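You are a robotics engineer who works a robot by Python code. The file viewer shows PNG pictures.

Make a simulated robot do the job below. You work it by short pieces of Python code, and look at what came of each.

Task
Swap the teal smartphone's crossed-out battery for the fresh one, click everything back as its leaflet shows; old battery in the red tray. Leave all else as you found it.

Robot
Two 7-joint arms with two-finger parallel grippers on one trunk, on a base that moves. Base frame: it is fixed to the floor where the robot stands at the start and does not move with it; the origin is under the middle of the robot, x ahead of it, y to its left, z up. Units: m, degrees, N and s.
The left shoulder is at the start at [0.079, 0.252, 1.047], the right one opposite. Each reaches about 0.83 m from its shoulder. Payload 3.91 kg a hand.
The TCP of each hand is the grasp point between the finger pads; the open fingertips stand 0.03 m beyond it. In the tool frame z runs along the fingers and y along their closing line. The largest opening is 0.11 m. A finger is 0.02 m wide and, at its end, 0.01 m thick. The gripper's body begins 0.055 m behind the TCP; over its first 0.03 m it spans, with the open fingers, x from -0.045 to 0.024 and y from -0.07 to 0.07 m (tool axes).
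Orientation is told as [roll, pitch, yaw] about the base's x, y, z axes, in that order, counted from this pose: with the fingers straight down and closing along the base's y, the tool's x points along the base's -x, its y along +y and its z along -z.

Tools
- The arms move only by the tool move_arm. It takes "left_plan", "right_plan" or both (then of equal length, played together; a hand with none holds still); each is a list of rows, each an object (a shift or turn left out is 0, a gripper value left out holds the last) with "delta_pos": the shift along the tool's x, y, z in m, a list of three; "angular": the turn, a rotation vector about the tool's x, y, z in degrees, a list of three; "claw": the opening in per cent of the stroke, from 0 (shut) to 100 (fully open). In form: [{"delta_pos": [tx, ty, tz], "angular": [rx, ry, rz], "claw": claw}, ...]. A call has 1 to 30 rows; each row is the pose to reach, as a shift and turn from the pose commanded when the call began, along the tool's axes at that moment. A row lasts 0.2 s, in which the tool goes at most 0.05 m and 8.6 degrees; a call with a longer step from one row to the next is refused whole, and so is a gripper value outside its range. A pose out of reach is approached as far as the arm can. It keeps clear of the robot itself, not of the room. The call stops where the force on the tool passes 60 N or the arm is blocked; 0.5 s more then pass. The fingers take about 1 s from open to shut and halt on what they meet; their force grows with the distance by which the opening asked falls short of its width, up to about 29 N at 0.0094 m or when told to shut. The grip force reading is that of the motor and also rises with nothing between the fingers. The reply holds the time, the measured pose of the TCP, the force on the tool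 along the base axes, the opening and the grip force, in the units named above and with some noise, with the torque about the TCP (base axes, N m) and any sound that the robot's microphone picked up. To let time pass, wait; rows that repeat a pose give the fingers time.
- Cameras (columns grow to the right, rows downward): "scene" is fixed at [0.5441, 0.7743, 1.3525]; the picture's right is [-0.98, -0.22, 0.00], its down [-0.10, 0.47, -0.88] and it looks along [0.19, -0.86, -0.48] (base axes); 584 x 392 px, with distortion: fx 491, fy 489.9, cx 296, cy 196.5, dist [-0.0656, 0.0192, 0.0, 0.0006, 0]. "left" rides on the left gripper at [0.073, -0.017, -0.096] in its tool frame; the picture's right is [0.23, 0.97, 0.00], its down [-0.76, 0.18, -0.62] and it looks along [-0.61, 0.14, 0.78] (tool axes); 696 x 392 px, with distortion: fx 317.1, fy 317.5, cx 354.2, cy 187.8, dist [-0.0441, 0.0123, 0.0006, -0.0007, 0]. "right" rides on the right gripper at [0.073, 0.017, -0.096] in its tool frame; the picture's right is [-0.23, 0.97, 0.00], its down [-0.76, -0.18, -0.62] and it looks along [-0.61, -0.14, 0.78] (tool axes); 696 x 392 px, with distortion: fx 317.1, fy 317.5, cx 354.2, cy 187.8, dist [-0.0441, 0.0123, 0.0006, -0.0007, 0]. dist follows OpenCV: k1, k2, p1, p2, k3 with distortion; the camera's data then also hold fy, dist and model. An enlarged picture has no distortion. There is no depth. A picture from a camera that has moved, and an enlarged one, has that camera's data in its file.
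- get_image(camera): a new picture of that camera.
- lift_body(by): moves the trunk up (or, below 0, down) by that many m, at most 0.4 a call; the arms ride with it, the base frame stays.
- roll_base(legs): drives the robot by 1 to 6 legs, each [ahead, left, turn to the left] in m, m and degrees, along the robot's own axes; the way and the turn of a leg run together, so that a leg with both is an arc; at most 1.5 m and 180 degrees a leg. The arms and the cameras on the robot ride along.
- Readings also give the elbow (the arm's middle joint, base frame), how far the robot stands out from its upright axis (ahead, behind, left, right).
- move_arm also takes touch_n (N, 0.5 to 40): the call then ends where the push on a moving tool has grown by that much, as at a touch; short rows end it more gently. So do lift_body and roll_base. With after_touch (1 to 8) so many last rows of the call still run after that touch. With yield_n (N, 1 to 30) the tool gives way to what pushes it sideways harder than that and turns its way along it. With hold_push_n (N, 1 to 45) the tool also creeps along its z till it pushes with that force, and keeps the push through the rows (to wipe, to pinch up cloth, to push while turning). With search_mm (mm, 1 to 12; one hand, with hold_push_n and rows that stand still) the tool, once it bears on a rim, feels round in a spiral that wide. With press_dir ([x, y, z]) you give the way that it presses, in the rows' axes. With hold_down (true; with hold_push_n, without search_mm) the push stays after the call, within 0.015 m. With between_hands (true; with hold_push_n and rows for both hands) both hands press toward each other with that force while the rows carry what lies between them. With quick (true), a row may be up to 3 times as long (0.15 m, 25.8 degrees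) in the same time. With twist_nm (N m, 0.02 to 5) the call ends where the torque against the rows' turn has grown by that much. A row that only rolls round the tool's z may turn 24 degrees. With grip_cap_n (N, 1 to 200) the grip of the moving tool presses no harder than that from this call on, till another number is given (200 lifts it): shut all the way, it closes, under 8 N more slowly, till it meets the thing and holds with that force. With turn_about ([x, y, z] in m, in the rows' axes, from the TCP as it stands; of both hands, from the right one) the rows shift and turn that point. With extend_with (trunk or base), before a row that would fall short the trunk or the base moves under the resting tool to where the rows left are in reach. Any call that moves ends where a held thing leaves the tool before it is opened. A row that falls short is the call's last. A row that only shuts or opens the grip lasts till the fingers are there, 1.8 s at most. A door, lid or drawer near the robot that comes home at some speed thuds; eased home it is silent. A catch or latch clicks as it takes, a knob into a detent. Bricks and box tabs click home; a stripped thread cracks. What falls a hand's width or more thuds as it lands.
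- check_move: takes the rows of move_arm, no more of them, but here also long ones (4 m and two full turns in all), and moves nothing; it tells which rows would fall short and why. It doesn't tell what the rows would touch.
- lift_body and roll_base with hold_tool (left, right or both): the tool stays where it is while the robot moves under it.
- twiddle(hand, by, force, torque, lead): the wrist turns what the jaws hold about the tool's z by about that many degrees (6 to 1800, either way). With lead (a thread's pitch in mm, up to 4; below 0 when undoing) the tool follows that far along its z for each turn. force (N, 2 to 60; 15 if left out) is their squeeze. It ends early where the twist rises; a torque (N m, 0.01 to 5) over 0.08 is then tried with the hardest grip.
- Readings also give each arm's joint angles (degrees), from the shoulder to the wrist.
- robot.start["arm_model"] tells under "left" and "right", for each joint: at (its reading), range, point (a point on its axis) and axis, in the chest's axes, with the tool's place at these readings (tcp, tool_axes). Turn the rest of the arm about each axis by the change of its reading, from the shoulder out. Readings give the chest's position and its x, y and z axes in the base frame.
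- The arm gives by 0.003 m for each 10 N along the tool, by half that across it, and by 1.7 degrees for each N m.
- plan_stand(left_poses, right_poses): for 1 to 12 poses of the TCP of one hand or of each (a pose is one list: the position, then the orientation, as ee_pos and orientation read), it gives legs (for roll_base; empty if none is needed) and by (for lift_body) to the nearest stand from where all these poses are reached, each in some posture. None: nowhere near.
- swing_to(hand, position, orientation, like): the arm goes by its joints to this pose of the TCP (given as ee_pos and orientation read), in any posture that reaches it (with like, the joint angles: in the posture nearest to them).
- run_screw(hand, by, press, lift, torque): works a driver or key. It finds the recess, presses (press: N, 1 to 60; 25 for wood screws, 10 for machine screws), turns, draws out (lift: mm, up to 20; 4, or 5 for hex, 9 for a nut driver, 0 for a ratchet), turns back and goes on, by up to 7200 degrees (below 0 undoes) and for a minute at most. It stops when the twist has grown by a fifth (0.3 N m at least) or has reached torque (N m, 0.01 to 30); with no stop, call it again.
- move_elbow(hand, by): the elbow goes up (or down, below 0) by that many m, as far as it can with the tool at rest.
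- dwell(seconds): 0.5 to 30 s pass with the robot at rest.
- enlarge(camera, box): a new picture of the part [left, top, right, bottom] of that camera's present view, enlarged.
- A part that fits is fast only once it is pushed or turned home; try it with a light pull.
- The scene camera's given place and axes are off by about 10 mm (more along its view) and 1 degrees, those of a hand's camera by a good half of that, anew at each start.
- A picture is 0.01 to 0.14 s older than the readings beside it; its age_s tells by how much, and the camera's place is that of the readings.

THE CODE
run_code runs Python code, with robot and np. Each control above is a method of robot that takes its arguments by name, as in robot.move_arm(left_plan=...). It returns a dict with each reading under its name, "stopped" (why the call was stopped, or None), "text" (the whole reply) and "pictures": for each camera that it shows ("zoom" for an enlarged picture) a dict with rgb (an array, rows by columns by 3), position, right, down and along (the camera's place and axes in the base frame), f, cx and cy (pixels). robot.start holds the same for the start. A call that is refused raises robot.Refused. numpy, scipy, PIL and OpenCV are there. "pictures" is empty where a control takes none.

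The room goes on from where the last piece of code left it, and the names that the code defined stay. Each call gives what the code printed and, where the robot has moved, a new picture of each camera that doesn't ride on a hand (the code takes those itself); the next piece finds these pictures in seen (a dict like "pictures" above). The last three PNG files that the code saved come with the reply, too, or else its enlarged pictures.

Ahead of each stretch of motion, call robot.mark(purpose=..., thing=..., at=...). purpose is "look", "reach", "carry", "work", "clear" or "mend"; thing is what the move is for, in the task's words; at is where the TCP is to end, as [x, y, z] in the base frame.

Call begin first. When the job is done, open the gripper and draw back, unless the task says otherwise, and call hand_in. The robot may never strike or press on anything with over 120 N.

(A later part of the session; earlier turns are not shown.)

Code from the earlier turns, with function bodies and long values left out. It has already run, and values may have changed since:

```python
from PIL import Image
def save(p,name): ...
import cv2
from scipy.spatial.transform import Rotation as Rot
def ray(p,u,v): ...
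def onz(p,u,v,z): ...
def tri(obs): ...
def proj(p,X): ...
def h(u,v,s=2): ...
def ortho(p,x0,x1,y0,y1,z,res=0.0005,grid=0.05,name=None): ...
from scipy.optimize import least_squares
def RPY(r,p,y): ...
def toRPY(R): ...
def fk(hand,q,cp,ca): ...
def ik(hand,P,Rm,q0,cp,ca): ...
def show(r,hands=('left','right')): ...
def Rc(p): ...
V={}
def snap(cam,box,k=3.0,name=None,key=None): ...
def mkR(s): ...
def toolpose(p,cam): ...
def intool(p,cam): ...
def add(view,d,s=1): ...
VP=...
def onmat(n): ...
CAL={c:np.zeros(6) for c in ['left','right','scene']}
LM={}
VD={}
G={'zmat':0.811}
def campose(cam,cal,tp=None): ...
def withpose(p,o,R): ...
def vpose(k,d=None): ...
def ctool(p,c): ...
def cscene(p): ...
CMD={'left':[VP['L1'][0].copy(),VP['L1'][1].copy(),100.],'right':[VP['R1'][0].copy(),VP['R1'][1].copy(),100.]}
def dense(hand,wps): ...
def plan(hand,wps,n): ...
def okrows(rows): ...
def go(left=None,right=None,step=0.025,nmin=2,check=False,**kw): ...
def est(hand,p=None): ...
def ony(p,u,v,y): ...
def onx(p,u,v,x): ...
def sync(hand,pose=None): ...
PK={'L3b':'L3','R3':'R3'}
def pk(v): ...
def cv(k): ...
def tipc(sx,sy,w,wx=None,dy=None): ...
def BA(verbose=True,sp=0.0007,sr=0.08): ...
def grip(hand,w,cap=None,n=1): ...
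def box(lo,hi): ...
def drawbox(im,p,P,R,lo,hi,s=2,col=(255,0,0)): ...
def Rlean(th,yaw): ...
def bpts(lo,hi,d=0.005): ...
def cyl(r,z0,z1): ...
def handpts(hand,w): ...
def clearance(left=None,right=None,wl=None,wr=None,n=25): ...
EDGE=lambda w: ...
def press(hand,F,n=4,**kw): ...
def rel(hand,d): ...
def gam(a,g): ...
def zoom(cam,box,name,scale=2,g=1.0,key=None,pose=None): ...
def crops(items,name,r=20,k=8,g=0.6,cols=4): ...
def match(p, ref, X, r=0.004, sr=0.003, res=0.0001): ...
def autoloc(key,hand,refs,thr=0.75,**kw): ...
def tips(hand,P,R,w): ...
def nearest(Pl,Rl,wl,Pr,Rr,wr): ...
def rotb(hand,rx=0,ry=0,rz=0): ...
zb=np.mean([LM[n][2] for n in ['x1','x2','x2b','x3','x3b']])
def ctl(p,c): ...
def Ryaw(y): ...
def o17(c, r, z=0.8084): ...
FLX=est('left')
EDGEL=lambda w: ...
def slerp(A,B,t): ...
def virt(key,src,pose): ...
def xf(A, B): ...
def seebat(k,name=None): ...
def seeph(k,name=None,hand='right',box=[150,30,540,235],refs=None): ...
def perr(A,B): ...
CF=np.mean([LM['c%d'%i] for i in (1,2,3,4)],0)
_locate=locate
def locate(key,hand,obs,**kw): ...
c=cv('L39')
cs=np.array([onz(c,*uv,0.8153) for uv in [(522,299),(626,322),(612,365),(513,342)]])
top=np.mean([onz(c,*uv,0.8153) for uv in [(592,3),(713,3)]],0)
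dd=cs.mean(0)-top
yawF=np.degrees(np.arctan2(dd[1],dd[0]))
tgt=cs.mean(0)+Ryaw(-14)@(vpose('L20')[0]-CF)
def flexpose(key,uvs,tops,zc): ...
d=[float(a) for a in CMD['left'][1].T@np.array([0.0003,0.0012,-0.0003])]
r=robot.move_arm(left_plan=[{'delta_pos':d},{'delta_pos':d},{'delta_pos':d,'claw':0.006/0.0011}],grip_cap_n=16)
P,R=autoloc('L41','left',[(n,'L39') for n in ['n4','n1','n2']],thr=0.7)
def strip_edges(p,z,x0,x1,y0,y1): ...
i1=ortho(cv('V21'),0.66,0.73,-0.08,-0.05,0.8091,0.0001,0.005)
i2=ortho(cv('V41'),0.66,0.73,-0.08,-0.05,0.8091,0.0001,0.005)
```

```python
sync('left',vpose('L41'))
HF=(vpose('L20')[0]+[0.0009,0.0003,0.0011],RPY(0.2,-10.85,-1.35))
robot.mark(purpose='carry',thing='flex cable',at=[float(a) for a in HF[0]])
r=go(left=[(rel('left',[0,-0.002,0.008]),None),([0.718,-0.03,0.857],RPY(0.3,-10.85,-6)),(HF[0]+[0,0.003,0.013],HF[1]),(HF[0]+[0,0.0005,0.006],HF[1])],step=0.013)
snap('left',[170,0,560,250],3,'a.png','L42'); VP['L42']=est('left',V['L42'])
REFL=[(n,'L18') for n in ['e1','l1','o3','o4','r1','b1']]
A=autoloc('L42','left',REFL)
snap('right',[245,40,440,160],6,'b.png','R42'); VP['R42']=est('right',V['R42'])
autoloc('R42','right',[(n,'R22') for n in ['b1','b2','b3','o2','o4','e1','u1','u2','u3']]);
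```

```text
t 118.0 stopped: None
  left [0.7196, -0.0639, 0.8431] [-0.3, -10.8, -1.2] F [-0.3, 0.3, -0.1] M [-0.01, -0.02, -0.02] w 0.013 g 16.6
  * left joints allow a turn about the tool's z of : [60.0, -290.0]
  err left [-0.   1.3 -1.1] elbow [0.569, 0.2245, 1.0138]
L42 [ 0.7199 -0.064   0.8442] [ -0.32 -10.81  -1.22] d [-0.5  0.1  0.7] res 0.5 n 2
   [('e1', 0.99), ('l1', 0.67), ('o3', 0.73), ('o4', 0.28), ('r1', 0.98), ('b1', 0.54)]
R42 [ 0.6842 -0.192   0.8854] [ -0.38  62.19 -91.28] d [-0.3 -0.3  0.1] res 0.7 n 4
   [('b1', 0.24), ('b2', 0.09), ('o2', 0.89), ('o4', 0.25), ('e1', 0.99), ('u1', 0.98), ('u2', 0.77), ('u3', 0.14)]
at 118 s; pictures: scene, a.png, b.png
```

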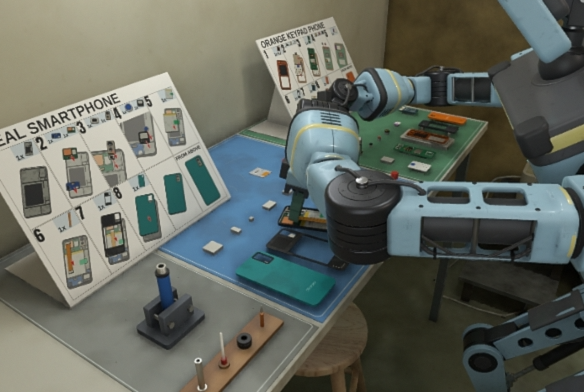

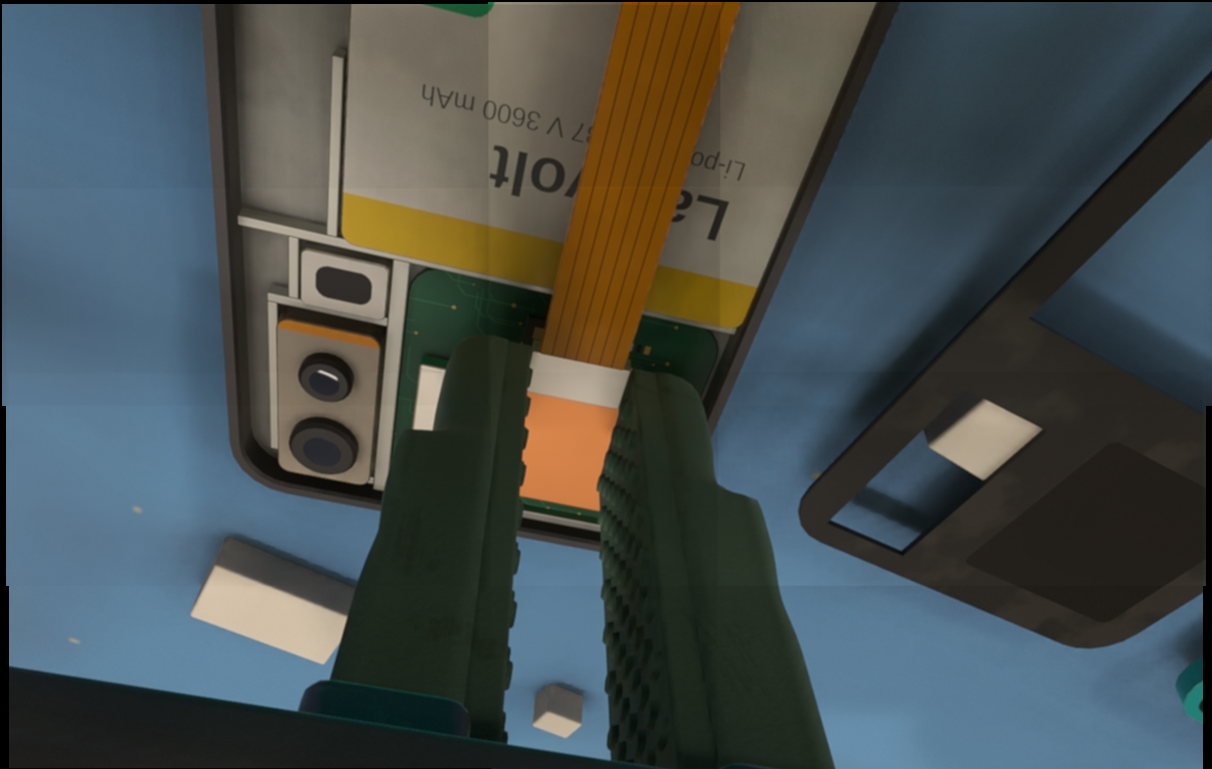

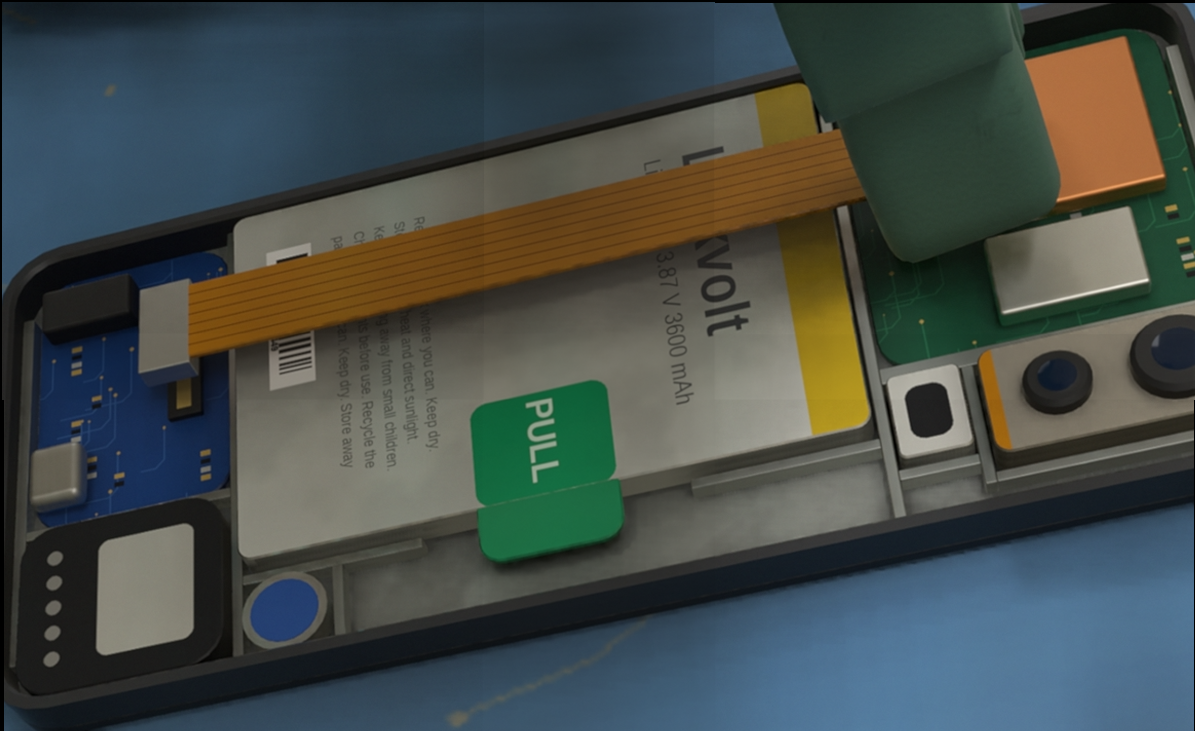

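```python
c=cv('R42')
for n,uv,z in [('t1',(680,385),zb),('t2',(722,305),zb),('t3',(812,428),zb),('t4',(603,388),zb),('t5',(929,409),0.8079),('t6',(756,97),zb),('t7',(922,322),0.805)]: LM[n]=onz(c,*uv,z)
REFT=[('t%d'%i,'R42') for i in range(1,8)]
A=autoloc('L42','left',REFT,thr=0.7)
autoloc('R38','right',[(n,'R22') for n in ['b1','b2','b3','o2','o4','e1','u1','u2','u3']]+REFT[:4])
SN=onz(cv('R38'),423.5,321,0.8063); SF=onz(cv('R38'),784,236,0.8063); print('sockets',SN,SF)
print([onz(cv('R37'),*uv,0.8063) for uv in [(302,401),(928,276)]])
FM={'c1':(0.045,-0.007),'c2':(0.045,0.007),'c3':(0.052,0.007),'c4':(0.052,-0.007),'k1':(-0.045,-0.007),'k2':(-0.045,0.007),'k3':(-0.052,0.007),'k4':(-0.052,-0.007)}
print('home near',[onz(cv('R17'),*o17(*uv),0.809) for uv in [(283,327),(286,211),(228,210),(226,326)]])
it=[('L42',(532,351),'c1'),('L42',(631,370),'c2'),('L42',(618,408),'c3'),('L42',(541,352),'s1'),('R42',(190,363),'k1'),('R42',(189,278),'k2'),('R42',(140,289),'k3'),('R42',(139,372),'k4'),('L42',(624,10),'e1'),('L42',(738,10),'e2'),('R42',(830,132),'e2'),('R42',(850,203),'e1')]
crops(it,'a.png')
```

```text
L42 [ 0.7203 -0.0638  0.8437] [ -0.3  -10.82  -1.22] d [-0.1  0.3  0.2] res 1.7 n 5
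   [('t1', 0.98), ('t2', 0.99), ('t3', 0.53), ('t5', 0.99), ('t6', 0.94), ('t7', 0.87)]
R38 [ 0.6844 -0.192   0.8852] [ -0.54  62.19 -91.4 ] d [-0.2 -0.3  0. ] res 1.8 n 13
   [('b1', 0.93), ('b2', 0.78), ('b3', 0.82), ('o2', 0.87), ('o4', 0.93), ('e1', 0.98), ('u1', 0.95), ('u2', 0.75), ('u3', 0.92), ('t1', 0.91), ('t2', 0.93), ('t3', 0.99), ('t4', 0.99)]
sockets [ 0.6215 -0.0655  0.8063] [ 0.7184 -0.0662  0.8063]
[array([ 0.6215, -0.0645,  0.8063]), array([ 0.7181, -0.0658,  0.8063])]
home near [array([ 0.6245, -0.0716,  0.809 ]), array([ 0.6248, -0.0577,  0.809 ]), array([ 0.6179, -0.0576,  0.809 ]), array([ 0.6176, -0.0714,  0.809 ])]
at 118 s; pictures: a.png
```

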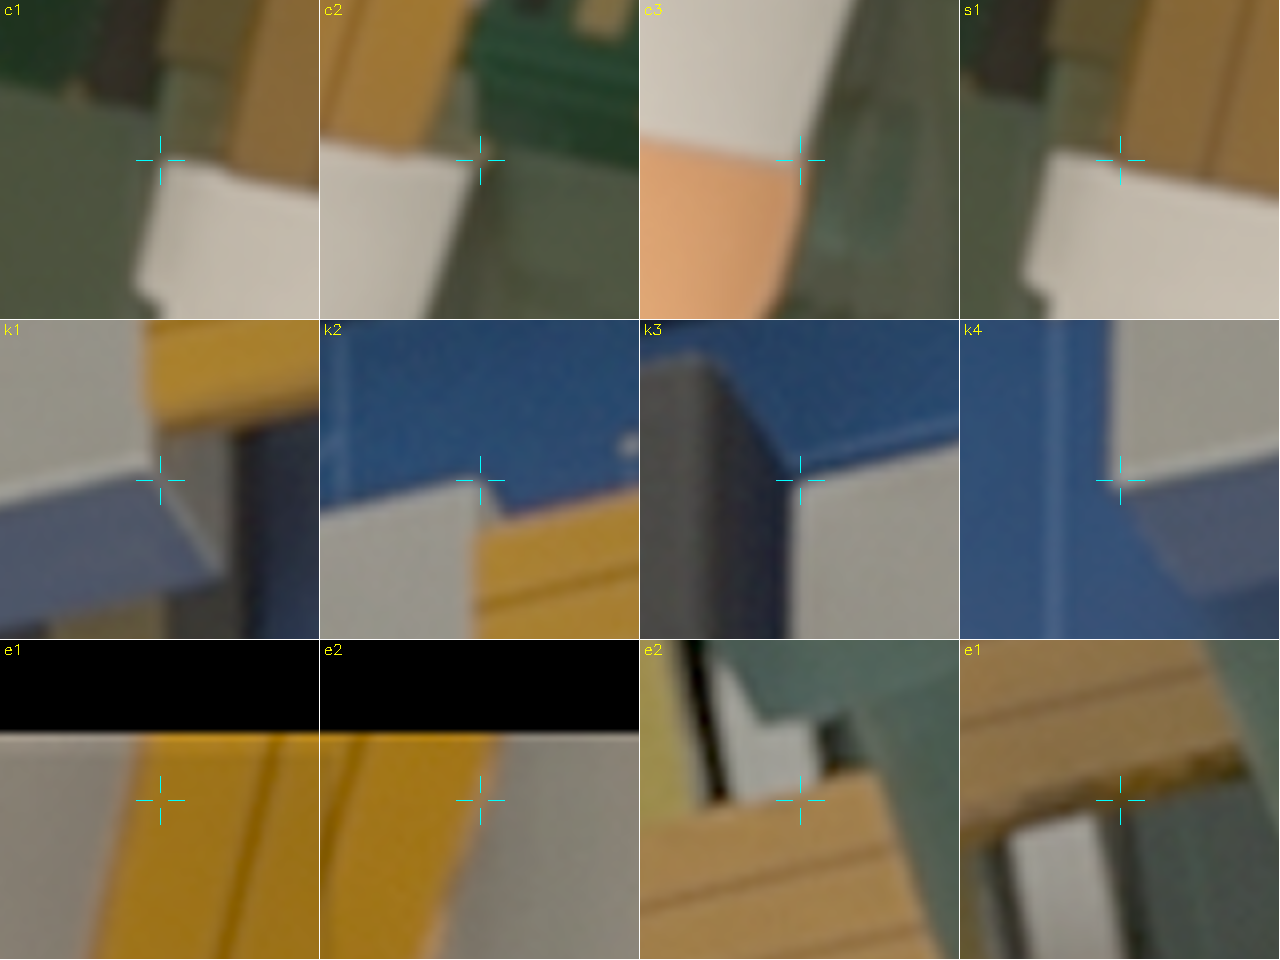

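```python
def localBA(views,pts,fixed=(),thr=0.72,iters=2,verbose=True):
    # pts: name -> (ref view, X0); fixed: (view,name,uv) sightings of static marks
    X={n:np.array(x0) for n,(rv,x0) in pts.items()}; ruv={n:proj(cv(rv),x0) for n,(rv,x0) in pts.items()}
    for it in range(iters):
        ob=[]
        for n,(rv,_) in pts.items():
            ob.append((rv,n,ruv[n])); Xr=onz(cv(rv),*ruv[n],X[n][2])
            for v in views:
                if v==rv: continue
                p=cv(v); uv=proj(p,Xr); H,W=p['rgb'].shape[:2]
                if 15<uv[0]<W-15 and 15<uv[1]<H-15:
                    uv,sc,_=match(p,cv(rv),Xr,r=0.003,sr=0.0015)
                    if sc>thr: ob.append((v,n,uv))
        names=list(pts)
        def res(x):
            vd={v:x[6*i:6*i+6] for i,v in enumerate(views)}; P={n:x[6*len(views)+3*i:6*len(views)+3*i+3] for i,n in enumerate(names)}
            pc={v:withpose(V[v],*campose(V[v]['cam'],CAL[V[v]['cam']],vpose(v,vd[v]))) for v in views}
            out=[(proj(pc[v],P[n])-uv)/V[v]['f']/0.0007 for v,n,uv in ob]+[(proj(pc[v],LM[n])-uv)/V[v]['f']/0.0015 for v,n,uv in fixed]
            for v in views: out+=[vd[v][:3]/np.radians(0.08),vd[v][3:]/0.0007]
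            out+=[(P[n]-pts[n][1])/0.002 for n in names]
            return np.concatenate(out)
        so=least_squares(res,np.r_[np.concatenate([VD.get(v,np.zeros(6)) for v in views]),np.concatenate([X[n] for n in names])],x_scale=0.001,loss='soft_l1',f_scale=1.5)
        for i,v in enumerate(views): VD[v]=so.x[6*i:6*i+6]
        for i,n in enumerate(names): X[n]=so.x[6*len(views)+3*i:6*len(views)+3*i+3]
    if verbose:
        print('rms',np.sqrt(np.mean(so.fun[:2*len(ob)]**2)).round(2),'fixed',np.abs(so.fun[2*len(ob):2*len(ob)+2*len(fixed)]).max().round(1) if fixed else '')
        for n in names: print(n,X[n],round((X[n][2]-G['zmat'])*1000,1),[v for v,m,_ in ob if m==n])
    return X
pts={n:('R42',LM[n]) for n in ['t1','t2','t5','t6','t7']}
c=cv('R38')
for n,uv,z in [('SN',(423.5,321),0.806),('SNr',(423,333),0.806),('SF',(784,236),0.806),('SFr',(786,250),0.806),('U1',(371,312),0.805),('U2',(434,366),0.805),('U3',(428,271),0.805),('B1_',(776,208),0.805),('B2_',(805,223),0.805),('PU',(602,351),zb),('BC',(478,319),zb),('LA',(683,212),zb)]: pts[n]=('R38',onz(c,*uv,z))
pts.pop('SN'); pts.pop('SF')
fixed=[('R38','d2',(263,220)),('R38','d3',(386,176)),('R38','s1',(174,391)),('R38','dot',(97,501)),('R38','s7',(559,491)),('R38','E2',(1108,241)),('R38','E3',(1196,243)),('R38','E4',(1194,349)),('R42','d3',(110,91)),('R42','s7',(457,718)),('R37','d4',(220,217)),('R37','s7',(597,602)),('L42','d9',(138,510)),('L42','d13',(74,640)),('L42','E4',(190,614)),('L42','E3',(325,664))]
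X=localBA(['R37','R38','R42','L42'],pts,fixed); LM.update(X)
SN,_=tri([(cv('R38'),423.5,321),(cv('R37'),302,401)]); SF,_=tri([(cv('R38'),784,236),(cv('R37'),928,276)]); print(SN,SF)
def fitflex(obs,edges,x0):
    def res(x):
        Rr=Rot.from_euler('xyz',x[3:],degrees=True).as_matrix(); out=[np.array([x[3]/1.0])]
        for v,uv,n in obs: out.append((proj(cv(v),x[:3]+Rr@[*FM[n],0])-uv)/V[v]['f']/0.0007)
        for v,uv,sy in edges:
            a=proj(cv(v),x[:3]+Rr@[-.03,sy*0.006,0]); b=proj(cv(v),x[:3]+Rr@[.03,sy*0.006,0]); t=(b-a)/np.linalg.norm(b-a); out.append(np.array([(t[0]*(uv[1]-a[1])-t[1]*(uv[0]-a[0]))/V[v]['f']/0.0007]))
        return np.concatenate(out)
    so=least_squares(res,x0,x_scale=[.001]*3+[.1]*3); x=so.x; Rr=Rot.from_euler('xyz',x[3:],degrees=True).as_matrix()
    print('flex',x,'res',so.fun.round(1)); f=x[:3]+Rr@[.0485,0,0]; n=x[:3]-Rr@[.0485,0,0]
    print('far off',((f-[*SF[:2],0.8090])*1000).round(2),'near off',((n-[*SN[:2],0.8090])*1000).round(2)); return x[:3],Rr
FO=[('L42',(532.3,350.5),'c1'),('L42',(630.8,370),'c2'),('L42',(618,408.6),'c3'),('R42',(189,361.4),'k1'),('R42',(189,277.5),'k2'),('R42',(139,289),'k3'),('R42',(137.6,373),'k4')]
FE=[('L42',(619.2,10),-1),('L42',(738.3,10),1),('R42',(830,130.5),1),('R42',(850,199.3),-1)]
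FP=fitflex(FO,FE,np.array([0.67,-0.064,0.815,0,0,-1])); A=vpose('L42')
```

```text
rms 0.21 fixed 1.5
t1 [ 0.6868 -0.0867  0.8085] 6.6 ['R42', 'R37', 'R38', 'L42']
t2 [ 0.6936 -0.076   0.8085] 6.6 ['R42', 'R38', 'L42']
t5 [ 0.7156 -0.098   0.8078] 5.9 ['R42', 'R38', 'L42']
t6 [ 0.7024 -0.0435  0.8085] 6.6 ['R42', 'R37', 'R38', 'L42']
t7 [ 0.7171 -0.083   0.8052] 3.3 ['R42', 'R37', 'R38', 'L42']
SNr [ 0.621  -0.0689  0.8059] 4.0 ['R38', 'R37', 'R42']
SFr [ 0.7178 -0.0707  0.8061] 4.2 ['R38', 'R37']
U1 [ 0.6057 -0.0567  0.8051] 3.3 ['R38', 'R37', 'R42']
U2 [ 0.6235 -0.0798  0.8051] 3.2 ['R38', 'R42']
U3 [ 0.6224 -0.0473  0.8051] 3.2 ['R38', 'R37']
B1_ [ 0.7178 -0.0556  0.8052] 3.3 ['R38', 'R37']
B2_ [ 0.724  -0.0626  0.8049] 3.0 ['R38']
PU [ 0.6689 -0.0901  0.8085] 6.6 ['R38', 'R37', 'R42']
BC [ 0.6373 -0.0711  0.8086] 6.7 ['R38', 'R42']
LA [ 0.6943 -0.0525  0.8084] 6.5 ['R38', 'R37', 'L42']
[ 0.621  -0.0647  0.8057] [ 0.718  -0.066   0.8059]
flex [ 0.6705 -0.0633  0.814  -0.861   0.107  -0.8169] res [-0.9  0.3 -0.2 -0.2  0.6  0.2  0.5 -0.5 -0.2 -0.2  0.2 -0.1  0.6 -0.3  0.   0.3  0.  -0.2 -1.3]
far off [1.   1.99 4.95] near off [1.01 2.1  5.13]
at 118 s; pictures: none, as the robot has not moved
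```

```python
A42=vpose('L42')
LM['t8']=onz(cv('L42'),241,218,0.8064); LM['t9']=onz(cv('L42'),339,56,0.8064)
REFL=[(n,'L42') for n in ['t1','t2','t5','t6','t7','LA','t8','t9']]
def flexoff(A):
    P,Rr=xf(A42,A)(FP); f=P+Rr@[.0485,0,0]-[*SF[:2],0.809]; n=P-Rr@[.0485,0,0]-[*SN[:2],0.809]; print('far off',(f*1000).round(2),'near off',(n*1000).round(2)); return f,n
sync('left',A42)
r=go(left=[(rel('left',[-0.0007,-0.0016,-0.0024]),None)],nmin=3)
A=seeph('43','a.png','left',[200,0,460,200],REFL); f,n=flexoff(A)
```

```text
t 118.9 stopped: None
  left [0.7197, -0.0665, 0.8416] [-0.2, -10.7, -1.3] F [0.1, 0.2, -0.3] M [0.03, -0.01, -0.03] w 0.013 g 16.8
  * left joints allow a turn about the tool's z of : [60.0, -290.0]
  err left [ 0.4 -1.1  0.3] elbow [0.57, 0.2223, 1.0134]
L43 [ 0.7194 -0.0664  0.841 ] [ -0.23 -10.72  -1.3 ] d [ 0.2  0.7 -0.7] res 0.7 n 8
   [('t1', 0.97), ('t2', 0.98), ('t5', 1.0), ('t6', 1.0), ('t7', 0.79), ('LA', 0.95), ('t8', 1.0), ('t9', 0.99)]
far off [ 0.27 -0.51  2.22] near off [ 0.28 -0.37  2.59]
at 119 s; pictures: scene, a.png
```

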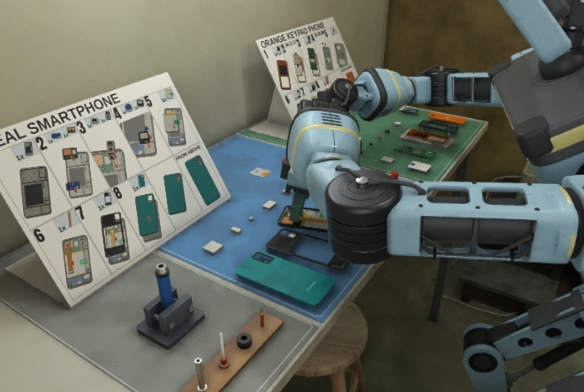

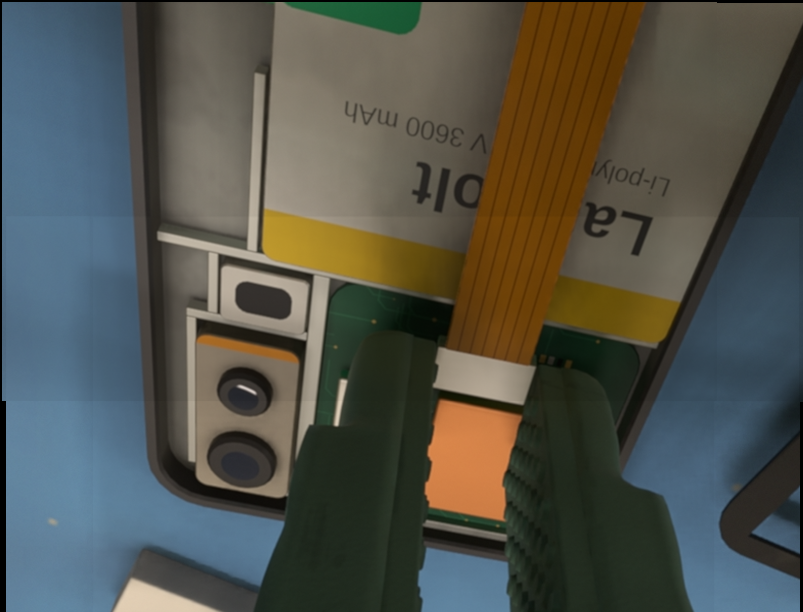

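```python
sync('left',A)
r=go(left=[(rel('left',[-0.0001,0.0001,-0.0038]),None)],nmin=4,touch_n=2)
A=seeph('44','a.png','left',[200,0,460,200],REFL); f,n=flexoff(A)
snap('right',[245,40,440,160],6,'b.png','R44'); VP['R44']=est('right',V['R44'])
```

```text
t 120.5 stopped: stopped in row 4 (left hand): the force on the tool changed by as much as was asked; the commanded pose now lies on the row's line, as far along as the tool got
  left [0.7192, -0.0659, 0.8385] [-0.2, -10.7, -1.3] F [0.2, 0.7, 0.3] M [0.01, 0.03, -0.03] w 0.013 g 17.1
  * left joints allow a turn about the tool's z of : [60.0, -300.0]
  * stopped in row 4 (left hand) : the force on the tool changed by as much as was asked; the commanded pose now lies on the row's line, as far along as the tool got
  err left [-0.1  0.4  1.3] elbow [0.5702, 0.2235, 1.011]
L44 [ 0.7191 -0.0663  0.8387] [ -0.22 -10.68  -1.28] d [-0.1 -0.   0.2] res 0.1 n 7
   [('t1', 0.97), ('t2', 0.98), ('t5', 1.0), ('t6', 1.0), ('t7', 0.71), ('LA', 0.94), ('t8', 1.0), ('t9', 0.99)]
far off [ 0.   -0.4  -0.06] near off [ 0.01 -0.29  0.36]
at 121 s; pictures: scene, a.png, b.png
```

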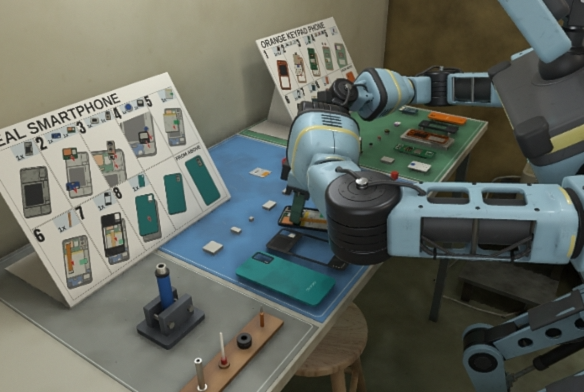

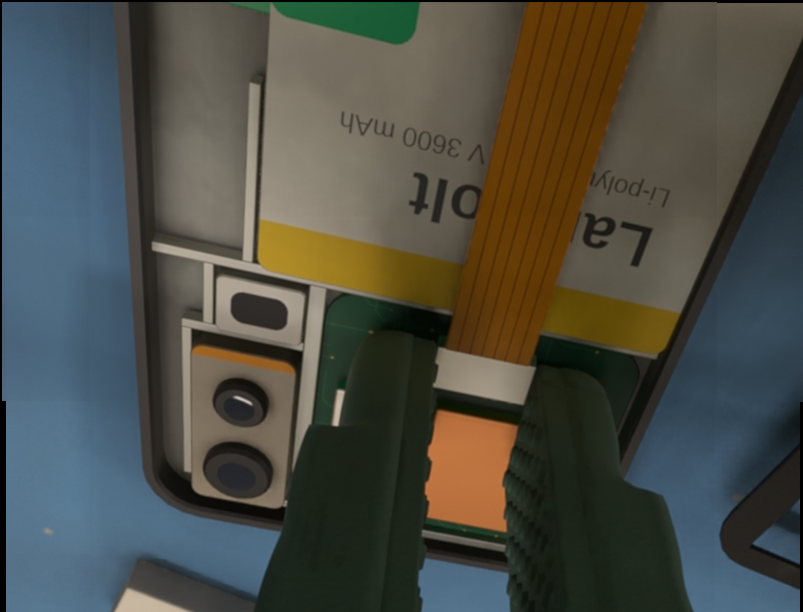

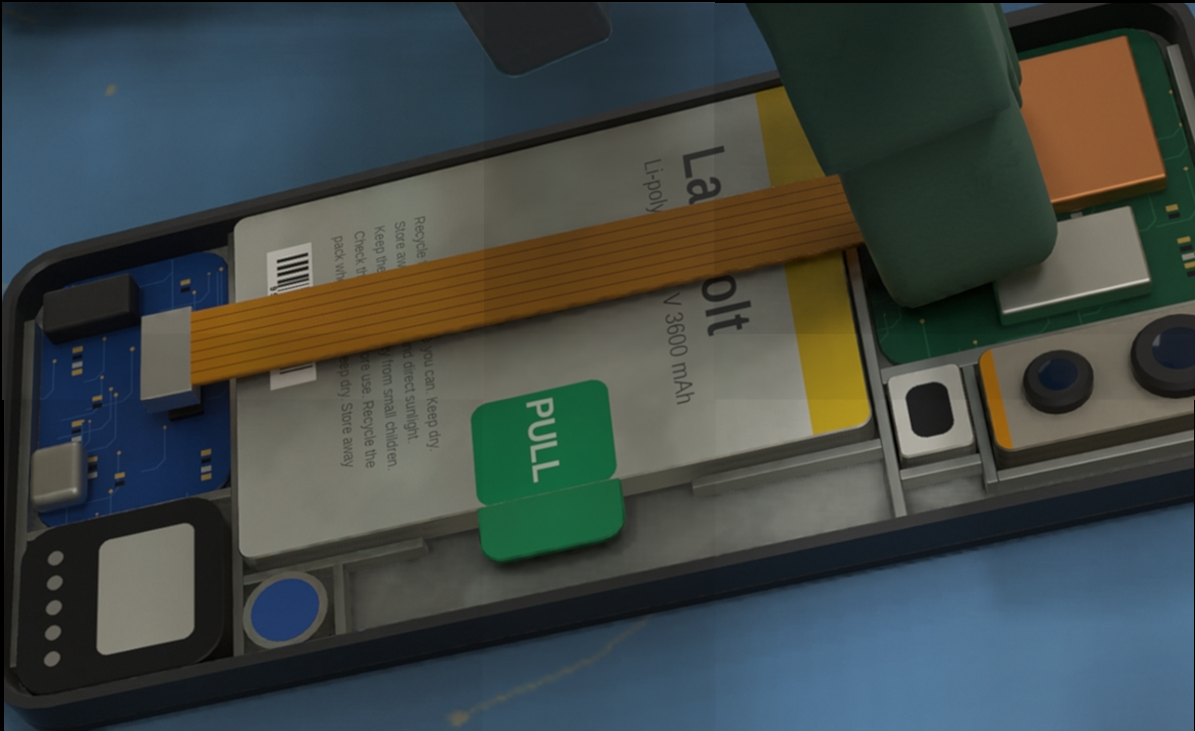

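```python
PK['R44']='R42'; print(V['R44']['cx'],V['R42']['cx'],V['R44']['cy'],V['R42']['cy'])
def refine(va,uva,vb,uvb,r=14,s=8):
    a=cv2.getRectSubPix(V[va]['rgb'],(2*r+1,2*r+1),tuple(map(float,uva))); b=cv2.getRectSubPix(V[vb]['rgb'],(2*(r+s)+1,2*(r+s)+1),tuple(map(float,uvb)))
    a=cv2.resize(a,None,fx=4,fy=4,interpolation=cv2.INTER_CUBIC); b=cv2.resize(b,None,fx=4,fy=4,interpolation=cv2.INTER_CUBIC)
    _,sc,_,l=cv2.minMaxLoc(cv2.matchTemplate(b,a,cv2.TM_CCOEFF_NORMED)); return np.array(uvb)+np.array(l)/4-s,sc
it=[('L44',(437,347),'c1'),('L44',(536,366),'c2'),('L44',(523,405),'c3'),('L44',(525,10),'e1'),('R44',(191,391),'k1'),('R44',(191,306),'k2'),('R44',(141,317),'k3'),('R44',(140,402),'k4'),('L44',(645,10),'e2'),('R44',(820,179),'e2'),('R44',(840,247),'e1')]
crops(it,'a.png')
zoom('right',[255,92,305,135],'b.png',g=0.6);
```

```text
669.3933149440209 669.3933149440209 898.6643842284602 898.6643842284602
at 121 s; pictures: a.png, b.png
```

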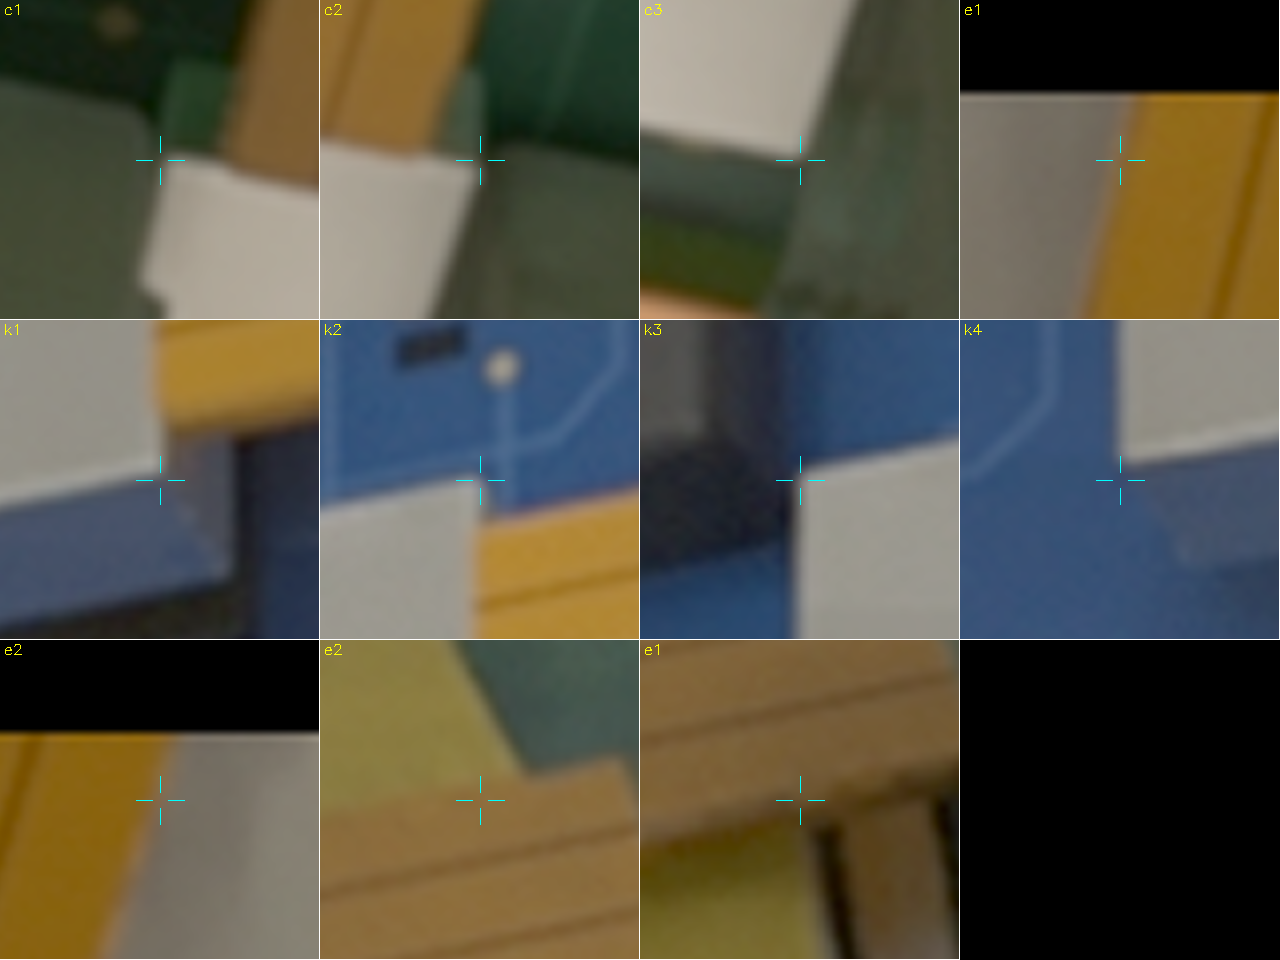

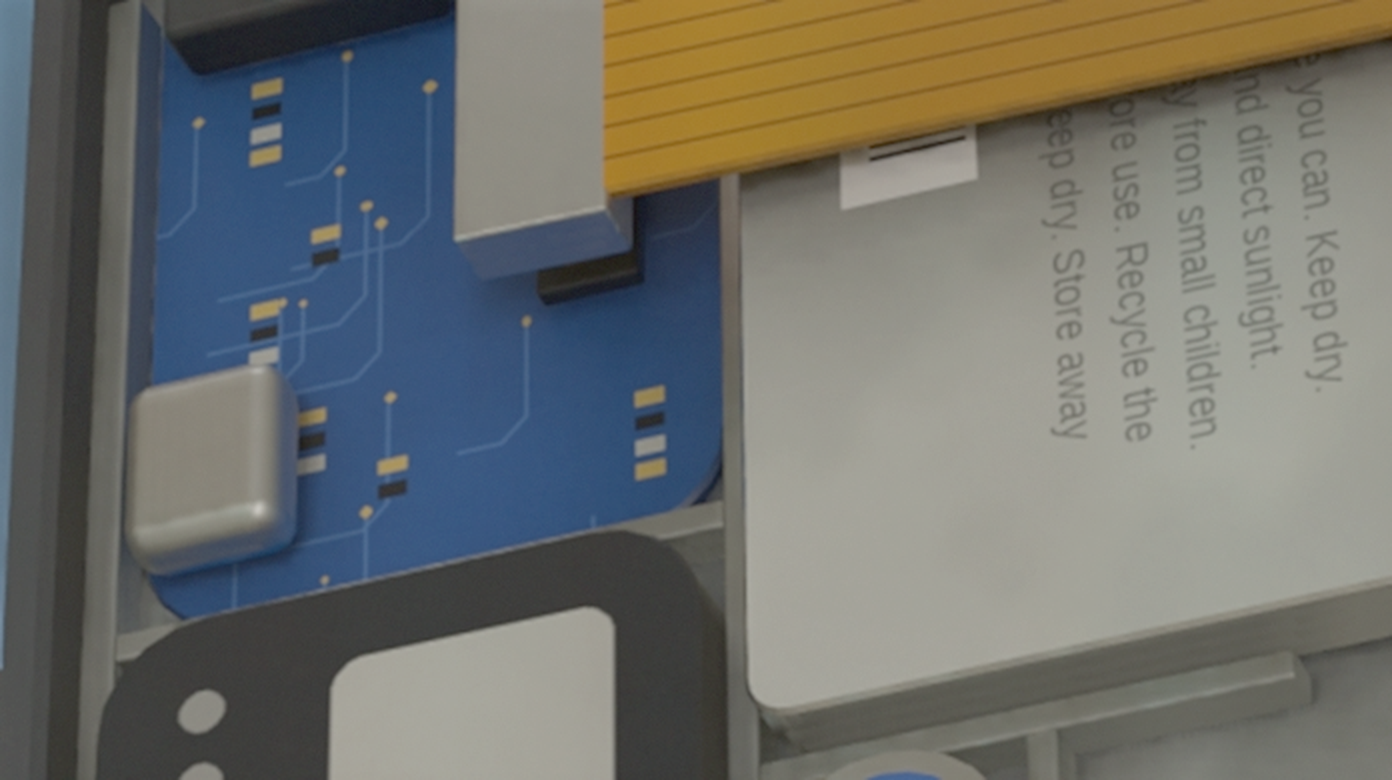

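```python
FO=[('L44',(437.6,346.1),'c1'),('L44',(536,365.8),'c2'),('L44',(523,404.8),'c3'),('R44',(191.4,389.6),'k1'),('R44',(191,305.6),'k2'),('R44',(140.6,316),'k3'),('R44',(139.5,400.4),'k4')]
FE=[('L44',(524.4,10),-1),('L44',(644.4,10),1),('R44',(820,176.9),1),('R44',(840,245.5),-1)]
FP2=fitflex(FO,FE,np.array([0.67,-0.065,0.81,0,0,-1]))
```

```text
flex [ 0.6696 -0.0657  0.8103 -0.5583  1.622  -0.8869] res [-0.6  0.   0.4 -0.3  1.3  0.3 -0.5 -0.8  0.2 -0.2  0.2 -0.1  0.5 -0.4  0.1  0.4  0.3 -0.2 -1.7]
far off [ 0.04 -0.46 -0.05] near off [ 0.09 -0.24  2.7 ]
at 121 s; pictures: none, as the robot has not moved
```

```python
sync('left',A)
robot.mark(purpose='clear',thing='flex cable',at=[0.719,-0.066,0.848])
r=grip('left',0.019,cap=200)
snap('right',[245,40,440,160],6,'a.png','R45'); PK['R45']='R42'
snap('left',[200,0,460,200],3,'b.png','L45');
```

```text
t 121.1 stopped: None
  left [0.7192, -0.0663, 0.8384] [0.3, -10.6, -1.4] F [-0.4, -0.1, 0.4] M [-0.01, -0.01, 0.0] w 0.0188 g 0.1
  * left_mean force : [-0.11, -0.19, -0.12]
  * right_mean force : [-0.1, 0.19, -0.07]
  * left joints allow a turn about the tool's z of : [60.0, -300.0]
at 121 s; pictures: scene, a.png, b.png
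```

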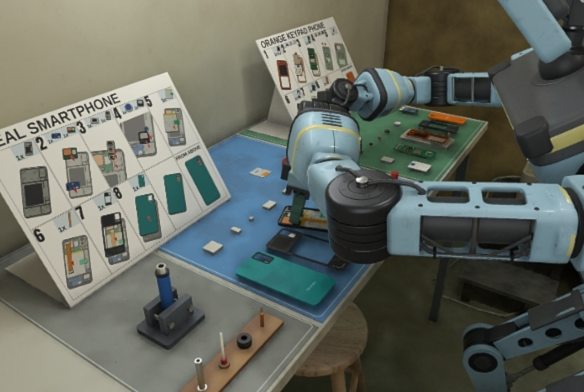

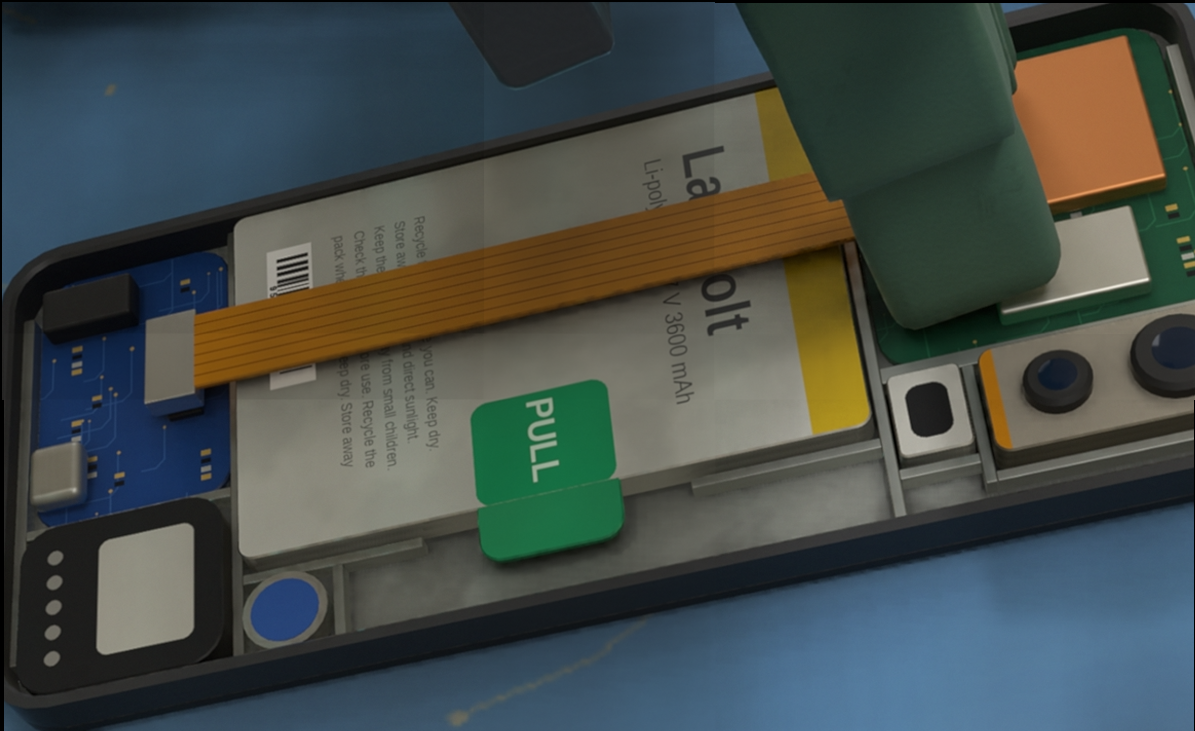

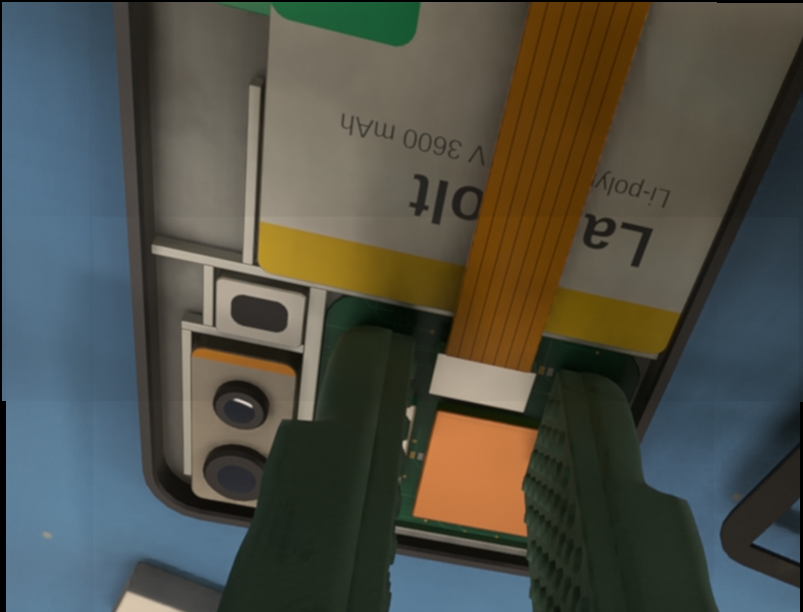

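```python
sync('left'); 
robot.mark(purpose='work',thing='flex cable',at=[0.6685,-0.0653,0.839])
r=go(left=[(rel('left',[0,0,0.009]),None,0.019),([0.69,-0.0655,0.851],RPY(0,-4,-1.1),0.004),([0.6695,-0.0653,0.847],RPY(0,0,-1.1),0.001),([0.6688,-0.0653,0.8435],None,0.001)],step=0.012)
A=seeph('46','a.png','left',[170,0,560,250],REFL+[('PU','R42'),('BC','R42')]); print(tips('left',*A,0.01))
snap('right',[245,40,440,160],6,'b.png','R46'); PK['R46']='R42'
```

```text
t 122.6 stopped: None
  left [0.6708, -0.0656, 0.844] [-0.2, -0.3, -0.9] F [-0.3, 0.0, 0.1] M [0.02, 0.0, 0.04] w 0.0 g 22.2
  * left joints allow a turn about the tool's z of : [60.0, -280.0]
  err left [ 2.  -0.3  0.5] elbow [0.5707, 0.2234, 1.0074]
L46 [ 0.6693 -0.0659  0.8445] [-0.22 -0.3  -0.93] d [-1.   0.7  0. ] res 0.6 n 5
   [('t1', 0.96), ('t2', 0.18), ('t5', 0.99), ('t6', -0.24), ('t7', 0.75), ('LA', 0.27), ('t8', 0.98), ('t9', 0.98), ('PU', 0.99), ('BC', 0.4)]
[np.float64(12.6), np.float64(12.71), np.float64(12.56), np.float64(12.66)]
at 123 s; pictures: scene, a.png, b.png
```

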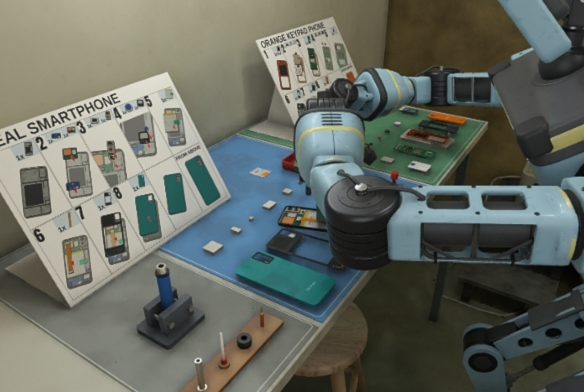

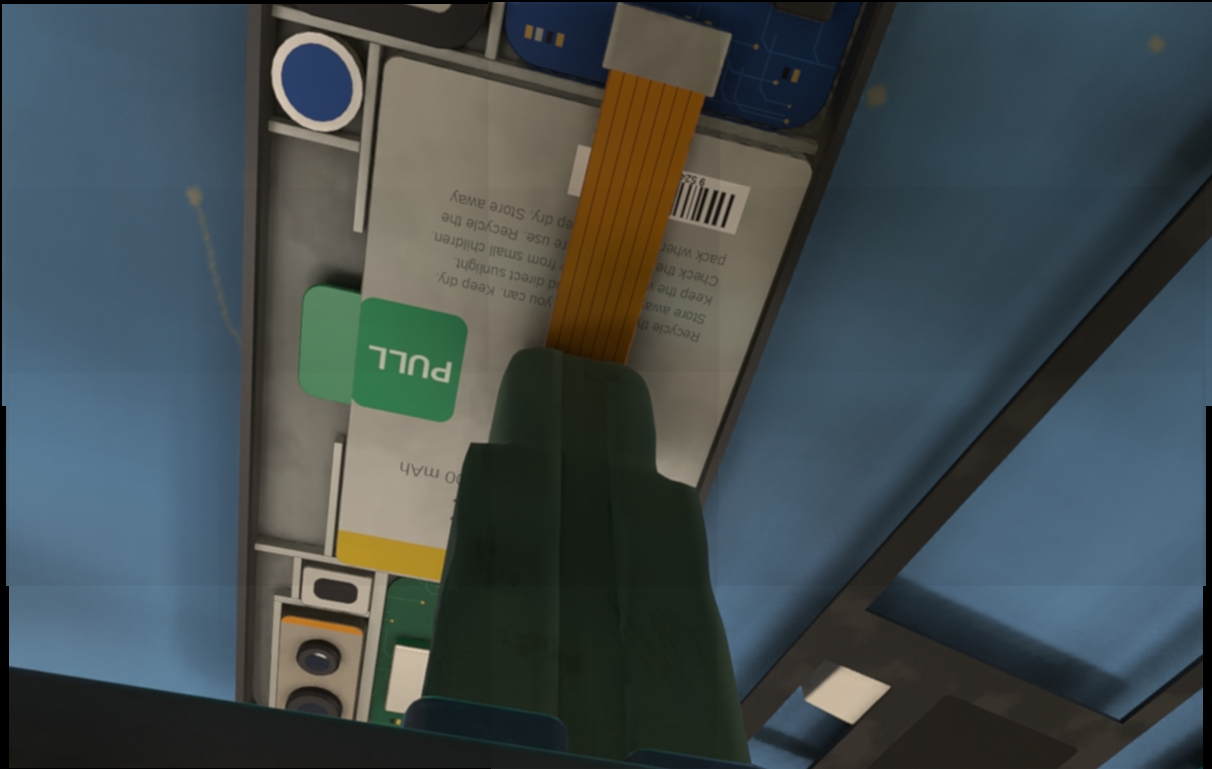

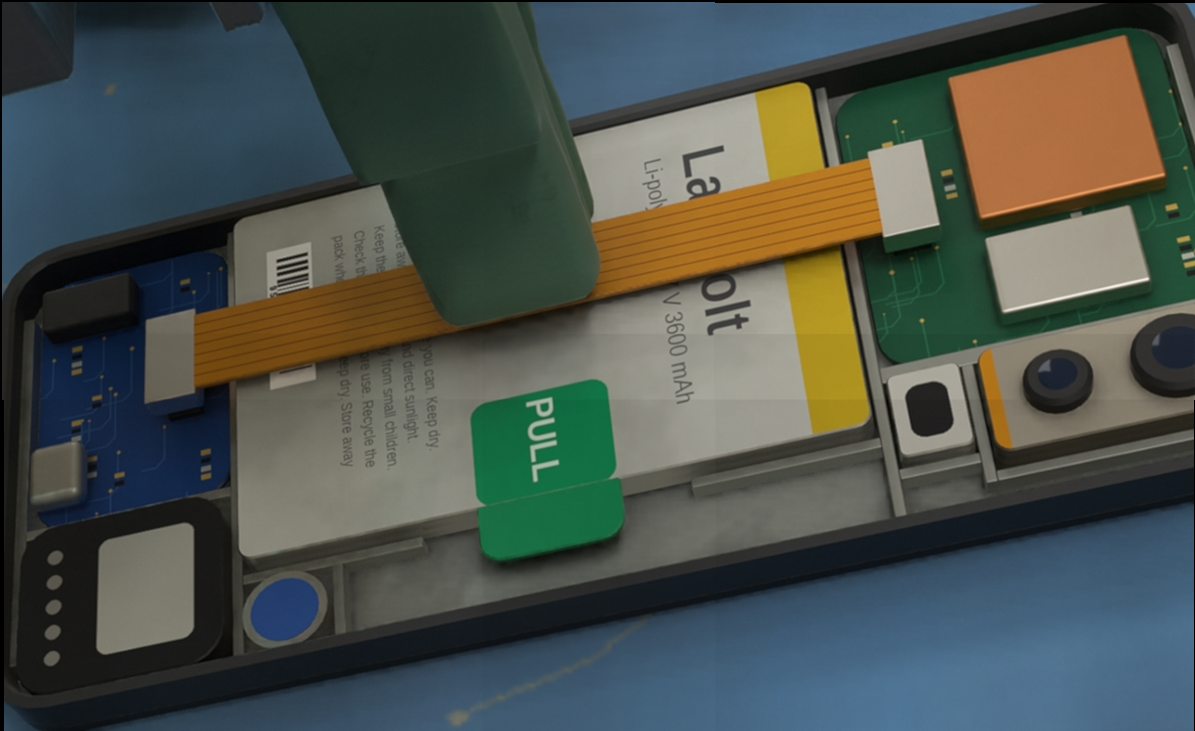

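```python
FO=[('L46',(602,67),'k1'),('L46',(714,97),'k2'),('L46',(732,34),'k3'),('R46',(195,395),'k1'),('R46',(195,309),'k2'),('R46',(146,319),'k3'),('R46',(145,405),'k4'),('R46',(868,151),'c2'),('R46',(923,139),'c3'),('R46',(940,226),'c4'),('R46',(884,238),'c1')]
FE=[('L46',(548,340),-1),('L46',(630,350),1)]
FP2=fitflex(FO,FE,np.array([0.67,-0.065,0.81,0,0,-1]))
assert np.abs(FP2[0][:2]-(SN+SF)[:2]/2).max()<0.0008
sync('left',A)
r=go(left=[(rel('left',[0,0.0002,-0.003]),None)],nmin=2,touch_n=1.5)
r=press('left',12,n=6)
A=seeph('47','a.png','left',[170,0,560,250],REFL+[('PU','R42'),('BC','R42')]); print(tips('left',*A,0.01))
snap('right',[245,40,440,160],6,'b.png','R47'); PK['R47']='R42'
```

```text
flex [ 0.6696 -0.065   0.8099  0.9421  0.0995 -1.0585] res [ 0.9  1.1  0.6 -1.4  0.2 -0.  -0.1  0.8 -1.1  0.3 -0.6  0.1  0.6  0.5 -0.1 -1.3  0.7 -1.1  0.1 -0.4 -0.4 -0.9  0.2 -1.   0.4]
far off [0.06 0.11 0.79] near off [0.08 0.62 0.96]
t 123.3 stopped: None
  left [0.6697, -0.0663, 0.8397] [-0.2, -0.3, -0.9] F [-0.3, 0.3, 1.6] M [0.0, 0.0, 0.0] w 0.0 g 23.0
  * left joints allow a turn about the tool's z of : [60.0, -280.0]
  err left [ 0.4 -0.6 -1.8] elbow [0.5689, 0.2255, 1.009]
t 124.7 stopped: None
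  left [0.6705, -0.066, 0.8398] [-0.2, -0.4, -0.8] F [-0.5, 0.4, 12.9] M [0.06, 0.04, -0.03] w 0.0 g 22.7
  right [0.6836, -0.1914, 0.8854] [-0.6, 62.2, -91.6] F [0.5, -0.3, -0.7] M [0.02, 0.01, -0.03] w 0.1098 g 0.1
  * left_mean force : [-0.64, 1.12, 10.33]
  * right_mean force : [-0.15, -0.14, -0.43]
  * left joints allow a turn about the tool's z of : [60.0, -280.0]
  * heard : snap
L47 [ 0.6693 -0.0659  0.8397] [-0.21 -0.4  -0.9 ] d [-0.3  0.9  0.1] res 0.5 n 5
   [('t1', 0.95), ('t2', 0.17), ('t5', 0.99), ('t6', 0.01), ('t7', 0.73), ('LA', 0.19), ('t8', 0.98), ('t9', 0.98), ('PU', 0.99), ('BC', 0.41)]
[np.float64(7.73), np.float64(7.87), np.float64(7.69), np.float64(7.83)]
at 125 s; pictures: scene, a.png, b.png
```

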